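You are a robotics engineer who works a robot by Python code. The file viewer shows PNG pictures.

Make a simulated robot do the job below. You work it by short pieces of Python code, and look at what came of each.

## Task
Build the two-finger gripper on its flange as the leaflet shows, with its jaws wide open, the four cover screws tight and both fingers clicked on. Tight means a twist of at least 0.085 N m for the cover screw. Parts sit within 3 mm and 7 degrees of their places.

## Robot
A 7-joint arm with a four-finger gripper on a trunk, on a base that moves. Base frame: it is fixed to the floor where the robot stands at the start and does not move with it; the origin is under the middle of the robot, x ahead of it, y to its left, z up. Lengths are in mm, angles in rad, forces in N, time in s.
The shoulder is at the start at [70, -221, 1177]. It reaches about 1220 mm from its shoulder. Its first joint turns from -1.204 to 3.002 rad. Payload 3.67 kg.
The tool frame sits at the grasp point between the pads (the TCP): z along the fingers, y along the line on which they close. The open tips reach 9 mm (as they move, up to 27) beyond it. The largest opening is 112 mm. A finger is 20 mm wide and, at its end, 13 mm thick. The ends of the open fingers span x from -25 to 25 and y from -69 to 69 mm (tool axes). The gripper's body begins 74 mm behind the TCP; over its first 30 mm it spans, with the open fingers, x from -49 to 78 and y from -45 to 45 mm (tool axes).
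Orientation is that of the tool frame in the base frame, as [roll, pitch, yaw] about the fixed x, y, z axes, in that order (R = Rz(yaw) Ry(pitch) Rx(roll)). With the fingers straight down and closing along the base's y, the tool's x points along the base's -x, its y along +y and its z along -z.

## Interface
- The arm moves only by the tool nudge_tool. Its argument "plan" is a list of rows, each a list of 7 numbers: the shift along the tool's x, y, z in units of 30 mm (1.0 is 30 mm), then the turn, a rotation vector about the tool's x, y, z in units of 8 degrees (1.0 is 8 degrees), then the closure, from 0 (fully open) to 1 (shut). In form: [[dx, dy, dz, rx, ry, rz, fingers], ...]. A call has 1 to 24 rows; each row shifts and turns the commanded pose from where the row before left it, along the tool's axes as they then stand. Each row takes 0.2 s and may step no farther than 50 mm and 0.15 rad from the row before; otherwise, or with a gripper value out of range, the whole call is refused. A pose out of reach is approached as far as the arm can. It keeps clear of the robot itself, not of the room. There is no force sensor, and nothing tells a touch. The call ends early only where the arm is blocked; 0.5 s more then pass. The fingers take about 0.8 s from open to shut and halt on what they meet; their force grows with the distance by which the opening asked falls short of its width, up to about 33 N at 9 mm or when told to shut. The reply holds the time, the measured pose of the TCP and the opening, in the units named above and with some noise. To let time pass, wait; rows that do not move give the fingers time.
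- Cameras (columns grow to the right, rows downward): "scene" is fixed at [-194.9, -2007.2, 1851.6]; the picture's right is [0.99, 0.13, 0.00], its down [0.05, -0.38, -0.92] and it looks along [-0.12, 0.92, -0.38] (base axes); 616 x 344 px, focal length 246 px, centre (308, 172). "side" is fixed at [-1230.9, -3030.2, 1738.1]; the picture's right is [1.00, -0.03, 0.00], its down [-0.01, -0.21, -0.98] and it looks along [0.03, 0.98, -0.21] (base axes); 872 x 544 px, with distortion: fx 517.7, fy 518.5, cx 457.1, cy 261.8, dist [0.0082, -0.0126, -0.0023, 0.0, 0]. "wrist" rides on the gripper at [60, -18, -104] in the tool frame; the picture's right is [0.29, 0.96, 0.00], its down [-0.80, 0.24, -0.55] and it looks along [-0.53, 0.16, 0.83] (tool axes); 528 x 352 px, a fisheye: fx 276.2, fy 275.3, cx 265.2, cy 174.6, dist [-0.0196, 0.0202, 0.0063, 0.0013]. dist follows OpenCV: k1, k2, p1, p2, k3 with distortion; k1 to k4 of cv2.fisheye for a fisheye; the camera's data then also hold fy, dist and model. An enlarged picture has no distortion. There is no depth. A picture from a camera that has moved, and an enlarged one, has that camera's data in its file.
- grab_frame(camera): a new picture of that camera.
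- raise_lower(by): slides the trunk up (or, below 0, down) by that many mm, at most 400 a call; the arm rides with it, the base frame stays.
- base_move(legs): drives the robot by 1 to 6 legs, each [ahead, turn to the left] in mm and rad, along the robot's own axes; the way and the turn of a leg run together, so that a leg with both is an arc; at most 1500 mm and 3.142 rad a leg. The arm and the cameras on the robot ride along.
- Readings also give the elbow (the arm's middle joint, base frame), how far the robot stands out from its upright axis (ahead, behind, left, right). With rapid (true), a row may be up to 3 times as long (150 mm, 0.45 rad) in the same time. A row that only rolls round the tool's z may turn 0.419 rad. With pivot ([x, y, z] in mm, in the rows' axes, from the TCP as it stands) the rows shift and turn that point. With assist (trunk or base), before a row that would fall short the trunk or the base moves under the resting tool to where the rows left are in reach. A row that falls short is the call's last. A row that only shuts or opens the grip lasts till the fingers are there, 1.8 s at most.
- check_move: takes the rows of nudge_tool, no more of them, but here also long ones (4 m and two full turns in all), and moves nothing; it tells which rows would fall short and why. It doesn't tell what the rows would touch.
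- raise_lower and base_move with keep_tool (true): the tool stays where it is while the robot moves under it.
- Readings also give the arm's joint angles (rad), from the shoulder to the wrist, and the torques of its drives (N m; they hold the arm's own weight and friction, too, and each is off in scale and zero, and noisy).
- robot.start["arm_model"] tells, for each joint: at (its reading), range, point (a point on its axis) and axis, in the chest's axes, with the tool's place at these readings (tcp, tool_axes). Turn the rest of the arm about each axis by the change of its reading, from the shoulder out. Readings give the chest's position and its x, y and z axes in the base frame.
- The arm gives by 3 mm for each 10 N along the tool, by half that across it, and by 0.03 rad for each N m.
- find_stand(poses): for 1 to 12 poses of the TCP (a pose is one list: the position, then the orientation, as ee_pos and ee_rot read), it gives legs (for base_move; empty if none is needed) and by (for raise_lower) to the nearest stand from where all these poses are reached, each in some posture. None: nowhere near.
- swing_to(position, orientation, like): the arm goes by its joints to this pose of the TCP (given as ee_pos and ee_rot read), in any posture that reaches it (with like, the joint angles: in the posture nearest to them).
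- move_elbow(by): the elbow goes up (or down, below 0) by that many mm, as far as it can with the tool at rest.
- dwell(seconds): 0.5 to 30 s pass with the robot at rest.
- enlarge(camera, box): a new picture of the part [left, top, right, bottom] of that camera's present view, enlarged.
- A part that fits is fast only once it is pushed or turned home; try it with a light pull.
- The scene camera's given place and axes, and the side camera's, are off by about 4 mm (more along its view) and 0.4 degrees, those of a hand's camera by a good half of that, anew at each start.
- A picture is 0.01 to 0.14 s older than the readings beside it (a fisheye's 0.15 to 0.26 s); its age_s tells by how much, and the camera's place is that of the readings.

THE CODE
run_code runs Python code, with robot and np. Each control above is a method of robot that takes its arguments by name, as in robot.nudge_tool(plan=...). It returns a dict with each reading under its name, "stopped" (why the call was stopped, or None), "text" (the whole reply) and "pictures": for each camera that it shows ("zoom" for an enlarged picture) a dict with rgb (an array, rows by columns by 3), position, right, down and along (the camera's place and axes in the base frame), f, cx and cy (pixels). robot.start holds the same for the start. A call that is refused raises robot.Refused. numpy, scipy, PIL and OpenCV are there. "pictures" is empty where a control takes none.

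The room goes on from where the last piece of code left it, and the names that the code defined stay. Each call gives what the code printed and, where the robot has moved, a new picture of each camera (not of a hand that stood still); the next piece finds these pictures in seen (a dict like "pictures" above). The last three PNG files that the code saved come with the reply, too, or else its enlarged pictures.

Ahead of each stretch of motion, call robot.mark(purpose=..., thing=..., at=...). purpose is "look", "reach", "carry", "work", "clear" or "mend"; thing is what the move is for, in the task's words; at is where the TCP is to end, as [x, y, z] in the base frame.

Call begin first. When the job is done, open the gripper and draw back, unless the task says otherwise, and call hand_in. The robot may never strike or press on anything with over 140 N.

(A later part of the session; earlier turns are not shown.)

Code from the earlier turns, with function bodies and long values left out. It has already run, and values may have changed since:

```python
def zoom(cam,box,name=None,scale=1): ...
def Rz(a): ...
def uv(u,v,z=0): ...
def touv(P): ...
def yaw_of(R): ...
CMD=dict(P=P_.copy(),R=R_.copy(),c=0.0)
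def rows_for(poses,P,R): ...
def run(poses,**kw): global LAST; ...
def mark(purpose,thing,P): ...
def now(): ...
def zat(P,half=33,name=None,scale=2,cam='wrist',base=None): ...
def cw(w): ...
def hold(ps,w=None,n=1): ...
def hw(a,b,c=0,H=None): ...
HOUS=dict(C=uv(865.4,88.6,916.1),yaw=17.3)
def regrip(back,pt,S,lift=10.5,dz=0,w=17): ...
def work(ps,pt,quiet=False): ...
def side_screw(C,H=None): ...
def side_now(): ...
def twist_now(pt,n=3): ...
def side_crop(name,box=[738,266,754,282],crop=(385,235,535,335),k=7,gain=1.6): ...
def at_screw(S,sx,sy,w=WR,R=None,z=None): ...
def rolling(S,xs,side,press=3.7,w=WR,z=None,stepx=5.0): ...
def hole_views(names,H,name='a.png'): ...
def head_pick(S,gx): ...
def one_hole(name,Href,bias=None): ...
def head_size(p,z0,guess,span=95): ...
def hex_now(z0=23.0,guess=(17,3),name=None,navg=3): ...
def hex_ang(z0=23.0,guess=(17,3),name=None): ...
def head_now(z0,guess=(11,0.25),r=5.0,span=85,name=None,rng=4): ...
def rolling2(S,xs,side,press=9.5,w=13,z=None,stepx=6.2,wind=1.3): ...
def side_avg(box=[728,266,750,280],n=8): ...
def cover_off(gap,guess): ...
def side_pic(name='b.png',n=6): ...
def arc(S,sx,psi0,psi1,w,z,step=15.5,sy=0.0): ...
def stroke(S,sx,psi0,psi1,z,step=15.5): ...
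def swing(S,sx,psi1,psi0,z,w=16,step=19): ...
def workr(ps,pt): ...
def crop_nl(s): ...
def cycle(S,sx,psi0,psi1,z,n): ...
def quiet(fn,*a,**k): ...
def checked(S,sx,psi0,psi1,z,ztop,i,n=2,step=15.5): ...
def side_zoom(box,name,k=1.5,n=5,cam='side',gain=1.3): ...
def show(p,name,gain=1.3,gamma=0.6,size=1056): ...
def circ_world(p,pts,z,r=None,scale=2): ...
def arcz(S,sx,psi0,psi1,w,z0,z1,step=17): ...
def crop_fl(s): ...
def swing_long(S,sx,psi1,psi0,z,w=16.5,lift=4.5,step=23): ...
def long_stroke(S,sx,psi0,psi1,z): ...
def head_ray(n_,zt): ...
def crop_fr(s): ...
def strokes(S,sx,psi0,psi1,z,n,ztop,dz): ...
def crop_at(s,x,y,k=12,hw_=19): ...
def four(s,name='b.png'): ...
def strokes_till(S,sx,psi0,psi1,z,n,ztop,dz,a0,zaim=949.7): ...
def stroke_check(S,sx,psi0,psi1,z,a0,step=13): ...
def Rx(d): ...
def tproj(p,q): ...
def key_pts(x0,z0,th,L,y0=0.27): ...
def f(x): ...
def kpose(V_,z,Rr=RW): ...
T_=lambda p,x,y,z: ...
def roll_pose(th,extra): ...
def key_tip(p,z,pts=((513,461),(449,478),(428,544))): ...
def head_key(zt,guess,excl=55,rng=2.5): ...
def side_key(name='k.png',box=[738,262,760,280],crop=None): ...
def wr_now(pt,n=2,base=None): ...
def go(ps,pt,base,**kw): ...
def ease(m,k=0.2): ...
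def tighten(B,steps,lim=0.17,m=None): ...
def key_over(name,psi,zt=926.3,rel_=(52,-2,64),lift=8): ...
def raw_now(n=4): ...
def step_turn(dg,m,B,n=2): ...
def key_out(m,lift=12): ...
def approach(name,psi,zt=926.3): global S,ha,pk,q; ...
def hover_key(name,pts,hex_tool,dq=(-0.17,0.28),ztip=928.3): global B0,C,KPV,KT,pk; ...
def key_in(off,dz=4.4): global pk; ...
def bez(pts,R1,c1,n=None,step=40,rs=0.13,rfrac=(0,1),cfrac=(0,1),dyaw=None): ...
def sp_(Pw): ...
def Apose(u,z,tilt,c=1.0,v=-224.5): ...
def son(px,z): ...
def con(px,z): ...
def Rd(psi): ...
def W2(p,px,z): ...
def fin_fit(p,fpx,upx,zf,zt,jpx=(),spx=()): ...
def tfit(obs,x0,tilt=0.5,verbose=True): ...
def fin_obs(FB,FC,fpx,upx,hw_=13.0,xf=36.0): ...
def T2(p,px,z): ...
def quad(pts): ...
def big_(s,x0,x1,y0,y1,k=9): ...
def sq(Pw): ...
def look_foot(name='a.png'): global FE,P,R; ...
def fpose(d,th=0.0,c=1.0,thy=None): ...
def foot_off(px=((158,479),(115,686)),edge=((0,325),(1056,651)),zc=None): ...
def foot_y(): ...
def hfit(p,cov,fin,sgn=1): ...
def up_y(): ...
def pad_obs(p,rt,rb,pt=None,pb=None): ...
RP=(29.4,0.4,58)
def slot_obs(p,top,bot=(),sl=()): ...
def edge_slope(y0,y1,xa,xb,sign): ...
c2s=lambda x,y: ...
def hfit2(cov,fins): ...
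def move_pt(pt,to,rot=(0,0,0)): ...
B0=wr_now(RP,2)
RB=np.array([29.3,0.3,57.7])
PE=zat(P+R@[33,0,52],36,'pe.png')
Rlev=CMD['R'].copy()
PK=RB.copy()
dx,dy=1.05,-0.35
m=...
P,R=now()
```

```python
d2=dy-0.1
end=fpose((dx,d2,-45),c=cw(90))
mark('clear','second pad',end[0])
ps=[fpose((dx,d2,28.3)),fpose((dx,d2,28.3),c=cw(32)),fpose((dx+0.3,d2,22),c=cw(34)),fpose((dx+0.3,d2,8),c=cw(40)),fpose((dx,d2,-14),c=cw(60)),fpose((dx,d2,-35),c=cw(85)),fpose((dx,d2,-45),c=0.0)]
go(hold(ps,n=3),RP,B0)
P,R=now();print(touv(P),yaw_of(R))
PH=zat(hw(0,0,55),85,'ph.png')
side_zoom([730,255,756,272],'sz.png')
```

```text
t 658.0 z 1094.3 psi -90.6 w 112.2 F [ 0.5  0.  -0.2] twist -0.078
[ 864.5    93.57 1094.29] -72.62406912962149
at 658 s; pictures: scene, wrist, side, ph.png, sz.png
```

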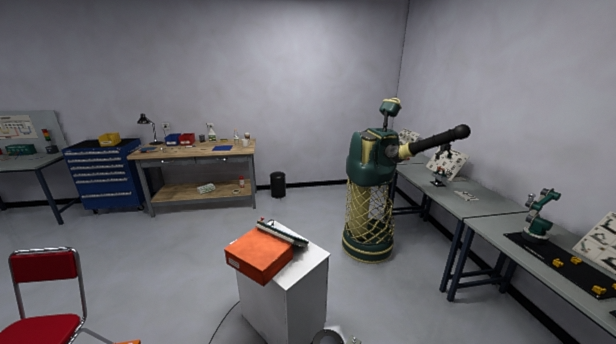

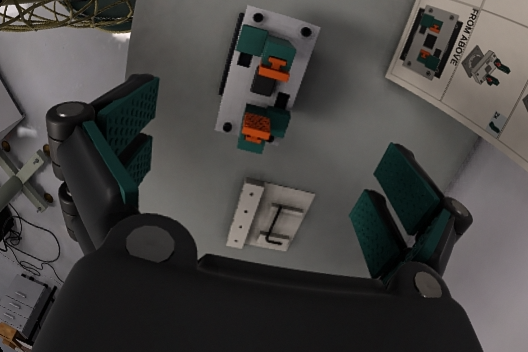

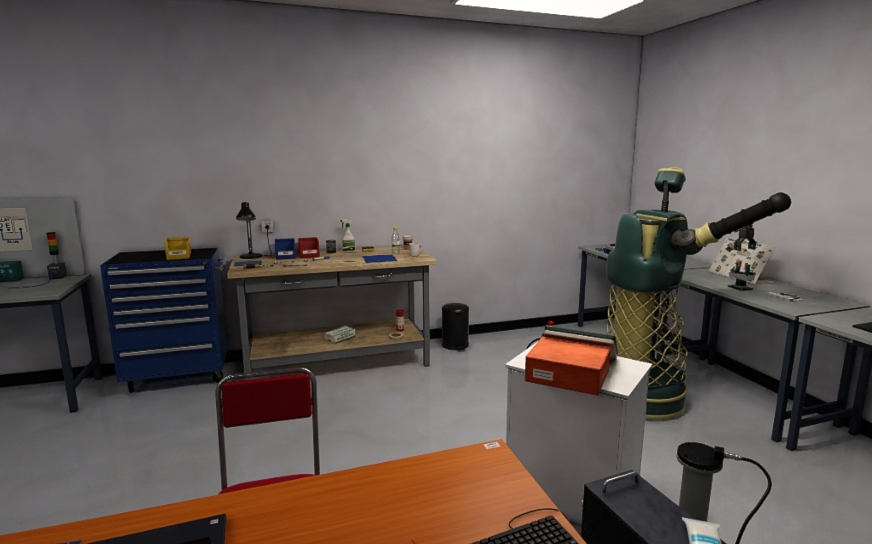

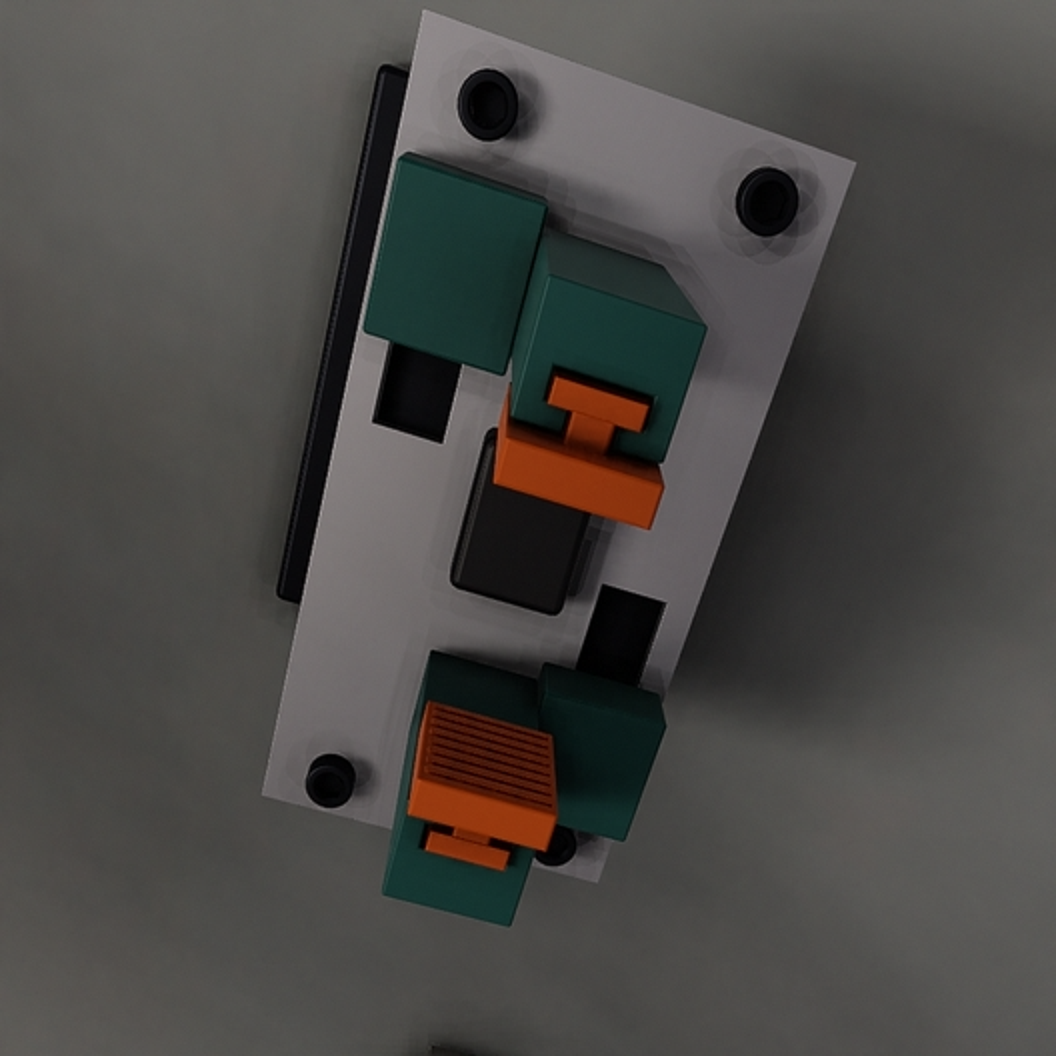

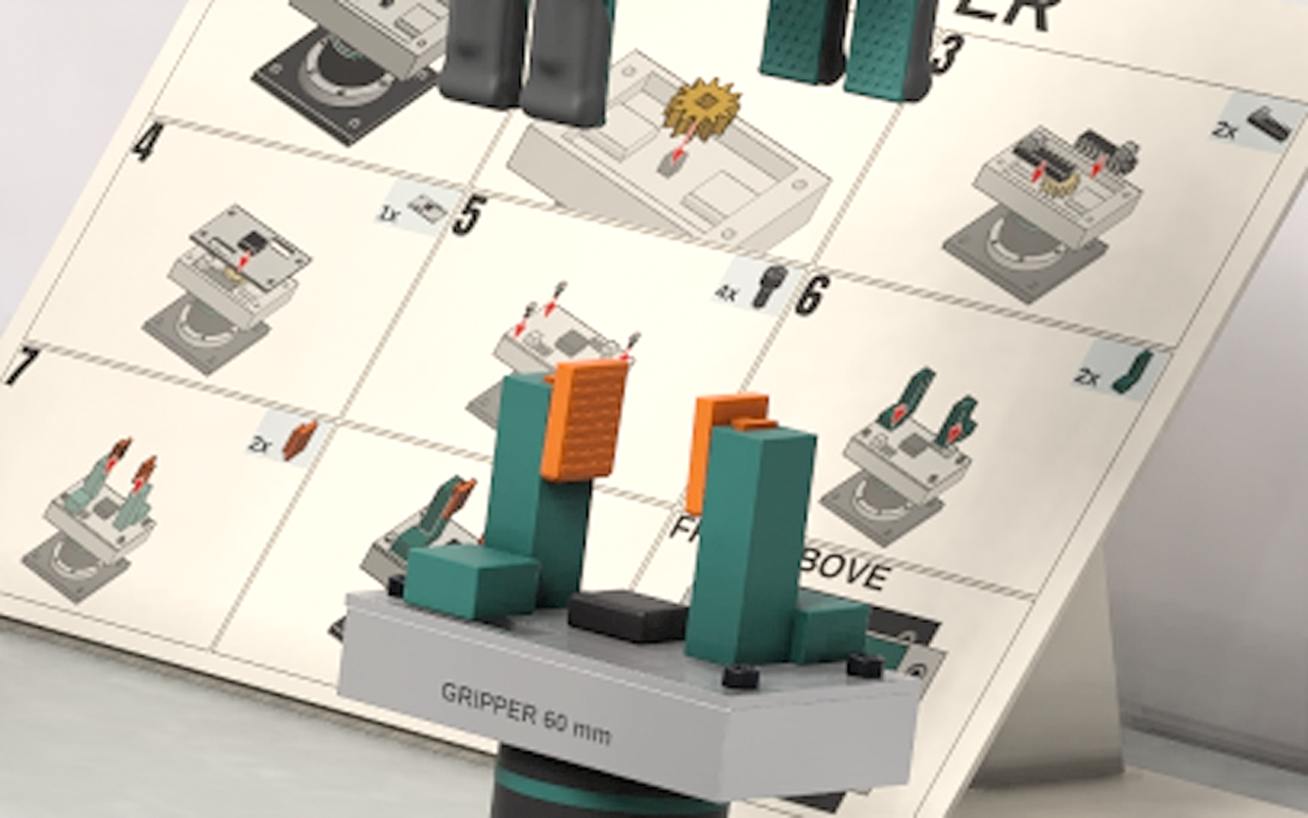

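```python
PL=zoom('wrist',[395,0,480,88],'pl.png',2)
PL2=zoom('wrist',[445,30,525,110],'pl2.png',2)
PK2=zoom('wrist',[220,170,325,260],'pk2.png',2)
```

```text
at 658 s; pictures: pl.png, pl2.png, pk2.png
```

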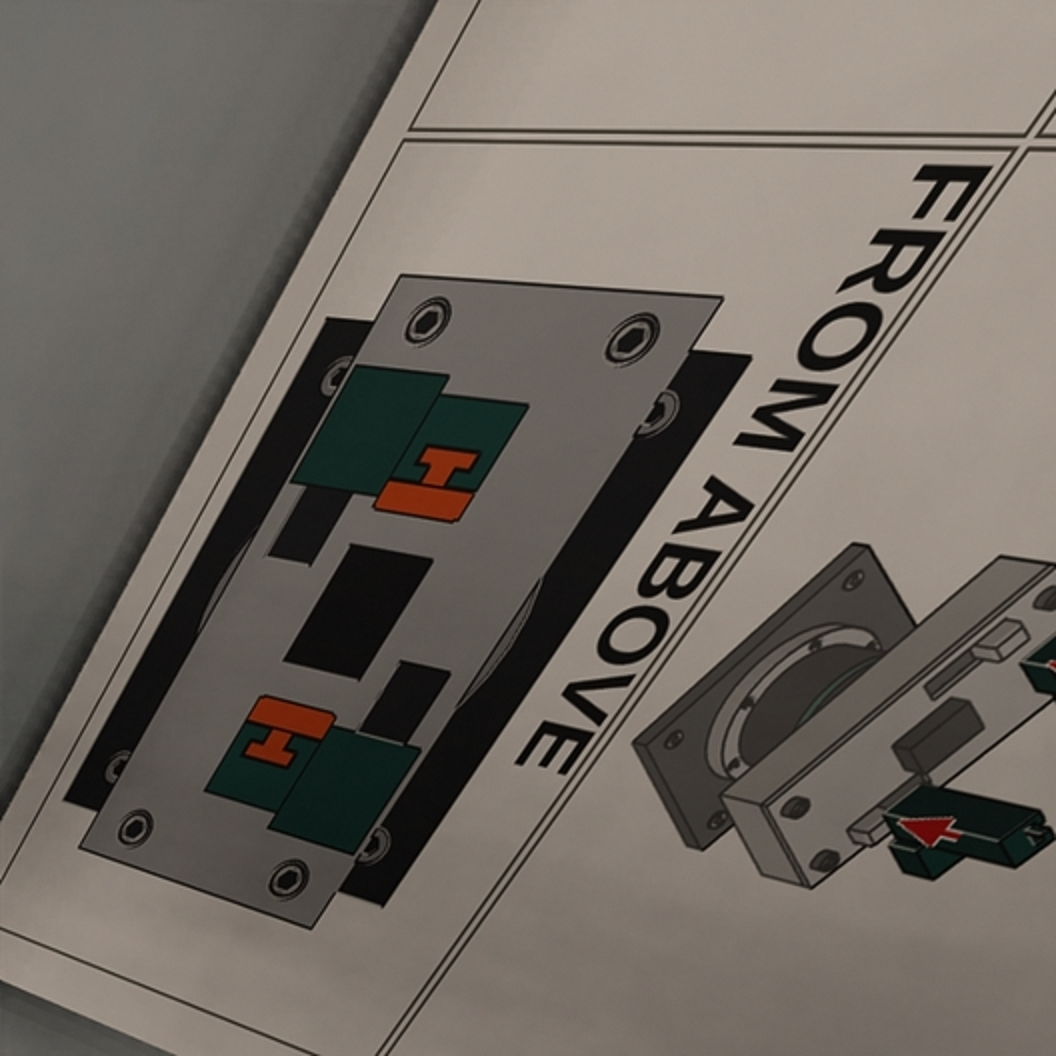

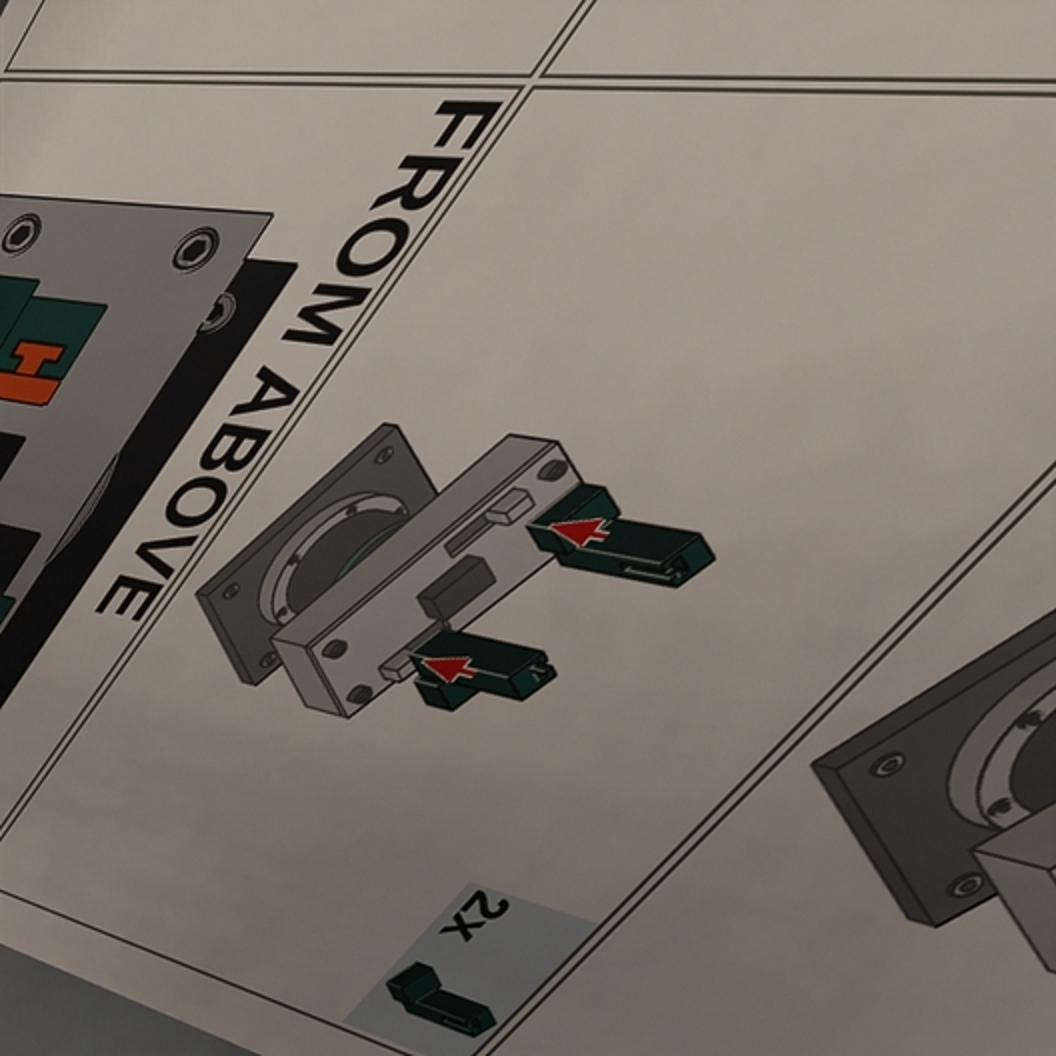

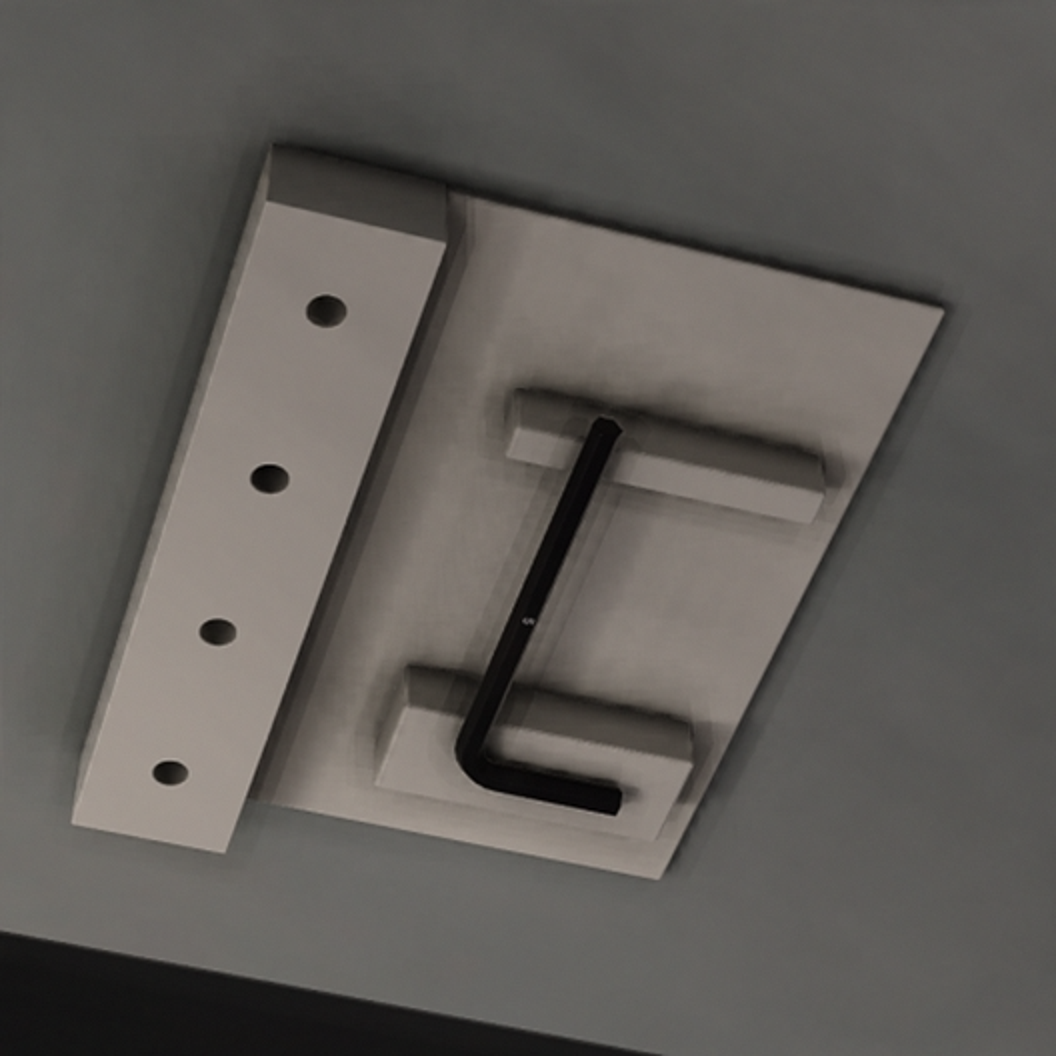

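```python
import cv2
zc=hw(0,0,4)[2]
def ab(p,px,z):
    X=W2(p,px,z);return (Rz(HOUS['yaw']).T@(X-hw(0,0,0)))[:2]
cc=[(423,10),(856,162),(599,882),(263,795)]
A=np.array([ab(PH,q,zc) for q in cc]);print(A.round(1));c0=A.mean(0)
hx=np.abs(A-c0).mean(0);print('half',hx,'centre',c0)
sg=np.sign(A-c0)
Hh=cv2.getPerspectiveTransform(np.float32([(402,274),(724,296),(312,929),(79,847)]),np.float32(sg*hx))
L=lambda q:cv2.perspectiveTransform(np.float32([[q]]),Hh)[0,0].round(1)
print('leaflet screws',[L(q) for q in ((429,320),(632,340),(288,879),(135,828))])
print('real screws',[(ab(PH,q,zc+5)-c0).round(1) for q in ((487,103),(767,201),(330,783))])
print('leaflet left foot',[L(q) for q in ((355,364),(448,374),(292,482))],'blade',L((529,404)),'pad',L((373,508)),L((458,521)))
print('leaflet right foot',[L(q) for q in ((421,747),(353,853),(268,828))],'blade',L((205,791)),'pad',L((263,696)),L((336,712)))
print('leaflet slots',[L(q) for q in ((269,556),(310,565),(400,660),(449,670))])
print('real slots',[(ab(PH,q,zc)-c0).round(1) for q in ((373,422),(442,443),(604,585),(666,601))])
print('real left top',[(ab(PH,q,zc+70.2)-c0).round(1) for q in ((548,274),(707,324),(664,461))],'pad',[(ab(PH,q,zc+79.5)-c0).round(1) for q in ((494,482),(650,529))])
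print('real right top',[(ab(PH,q,zc+70.2)-c0).round(1) for q in ((383,894),(513,926))],'pad',[(ab(PH,q,zc+79.5)-c0).round(1) for q in ((414,777),(556,813))])
print('real left sole',(ab(PH,(663,262),zc+.7)-c0).round(1),'right sole',(ab(PH,(432,651),zc+.7)-c0).round(1))
```

```text
[[-37.2  69.7]
 [ 36.7  69.9]
 [ 36.9 -69.9]
 [-37.  -69.9]]
half [36.95 69.84] centre [-0.16 -0.06]
leaflet screws [array([-23.8,  61.1], dtype=float32), array([24.2, 60.7], dtype=float32), array([ 23.7, -60.8], dtype=float32), array([-24. , -60.8], dtype=float32)]
real screws [array([-24. ,  60.8]), array([23.9, 60.6]), array([-23.9, -60.9])]
leaflet left foot [array([-36. ,  50.8], dtype=float32), array([-11.7,  50.8], dtype=float32), array([-35. ,  24.5], dtype=float32)] blade [10.8 46.7] pad [-10.7  21.8] [11.1 22. ]
leaflet right foot [array([ 34.9, -24.8], dtype=float32), array([ 35. , -50.8], dtype=float32), array([ 11. , -51.1], dtype=float32)] blade [-10.8 -47.3] pad [-10.4 -22.7] [ 10.2 -22.1]
leaflet slots [array([-30. ,   7.8], dtype=float32), array([-18.1,   7.6], dtype=float32), array([17.6, -8.2], dtype=float32), array([30.1, -7.9], dtype=float32)]
real slots [array([-31.1,   8.1]), array([-18.2,   8.1]), array([18.2, -8.3]), array([30.7, -7.9])]
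real left top [array([-10.8,  46.5]), array([10.8, 46.7]), array([11.1, 29. ])] pad [array([-11.1,  21.9]), array([10.7, 21.9])]
real right top [array([-10.8, -47.4]), array([ 11.2, -47.3])] pad [array([-11.3, -21.8]), array([ 10.7, -21.6])]
real left sole [10.9 47.1] right sole [-10.5 -29.8]
at 658 s; pictures: none, as the robot has not moved
```

```python
Pe=CMD['P']+(uv(-70,-30,70)-uv(0,0,0))
ps=bez([CMD['P']+np.array([0,0,40.]),Pe],CMD['R'],0.0,step=35)
t=robot.check_move(plan=rows_for(ps,CMD['P'],CMD['R']))['text'];print(t)
if 'every row is in reach' in t:
    mark('clear','two-finger gripper',Pe)
    quiet(run,hold(ps,n=1))
P,R=now();print(touv(P))
PZ=zat(hw(0,0,30),70,'pz.png')
side_zoom([722,245,812,310],'sz.png')
```

```text
every row is in reach
t 659.4 cam-tcp [ 794.38   63.6  1165.27] yaw -72.55 err [-2.16  2.03  2.32] rot err(deg) [-0.03 -0.06 -0.15] ee-cam [ 0.4   1.06 -0.07] w 112.2 stopped None
[ 794.38   63.6  1165.27]
at 659 s; pictures: scene, wrist, side, pz.png, sz.png
```

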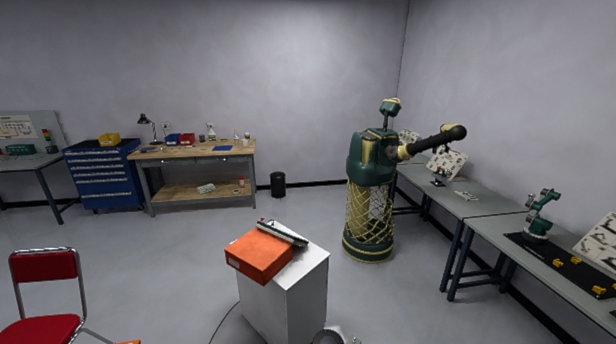

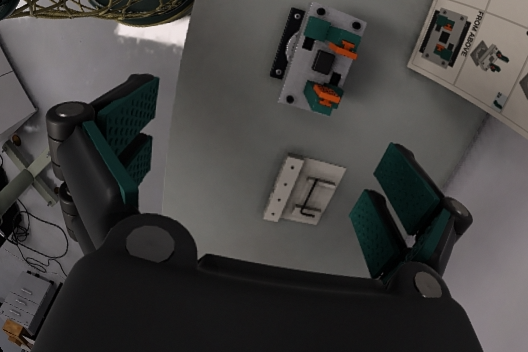

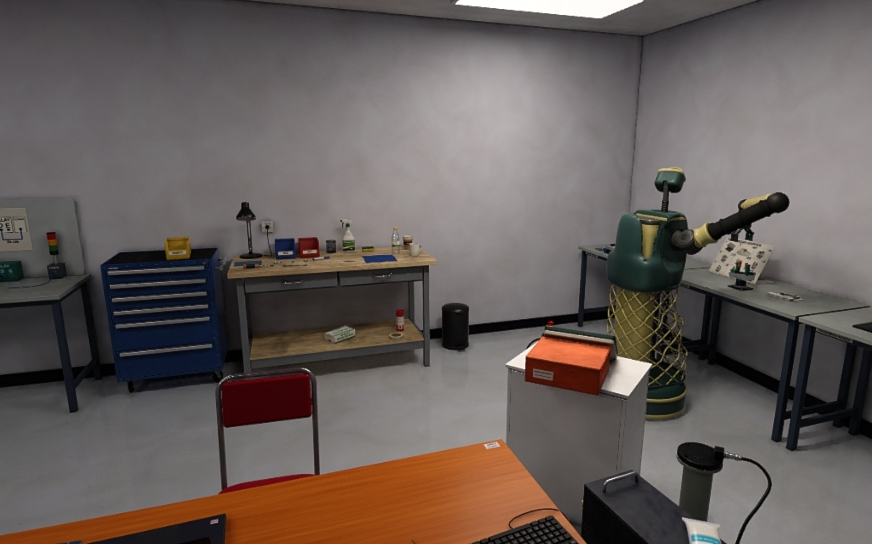

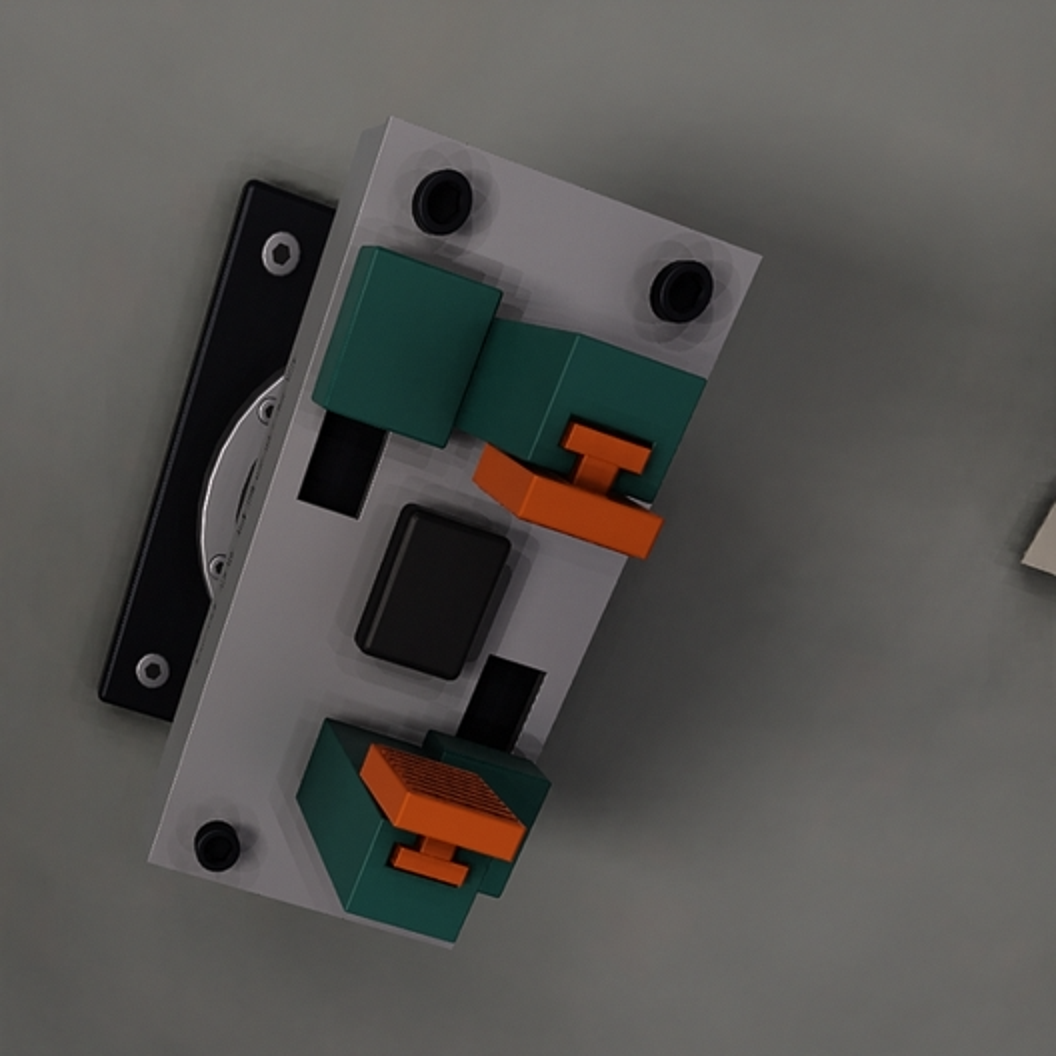

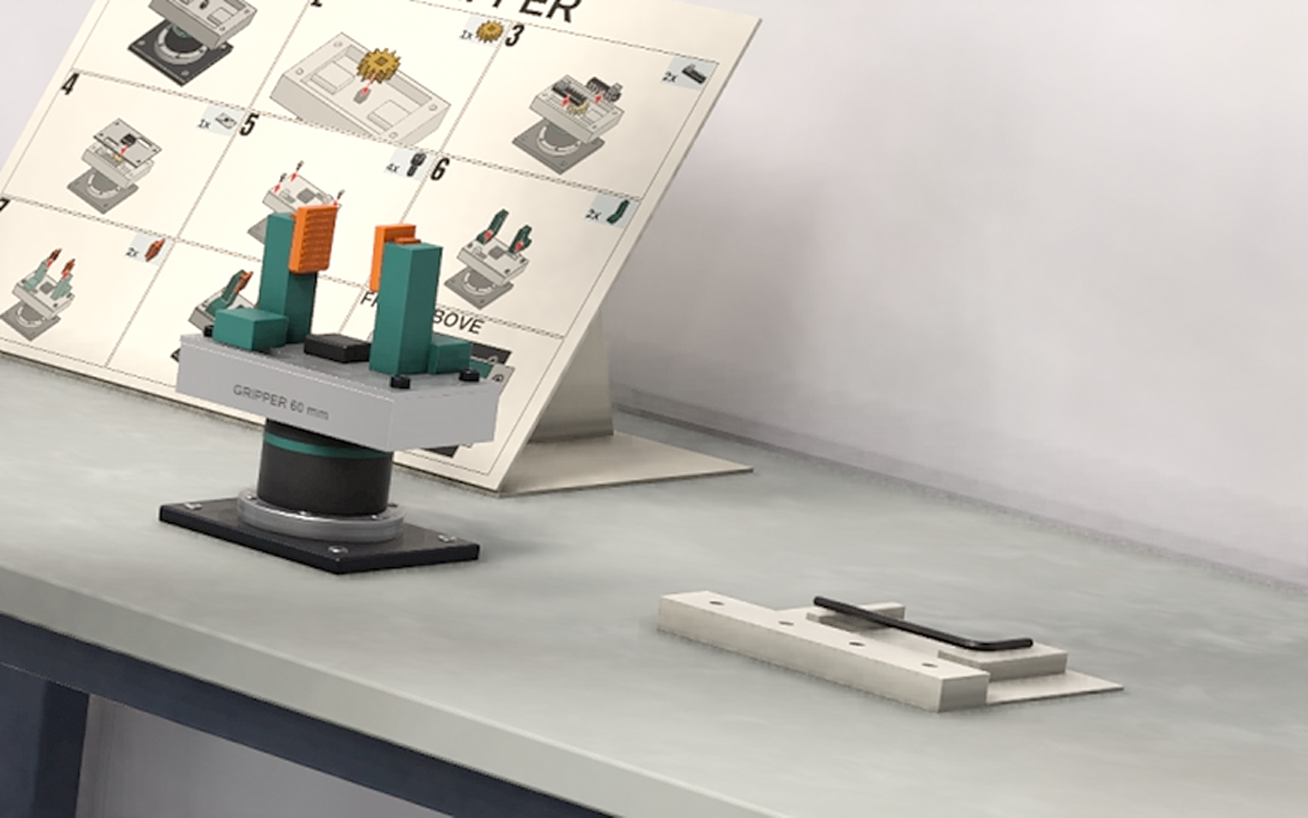

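Request:
hand_in()

```text
Handed in.
```

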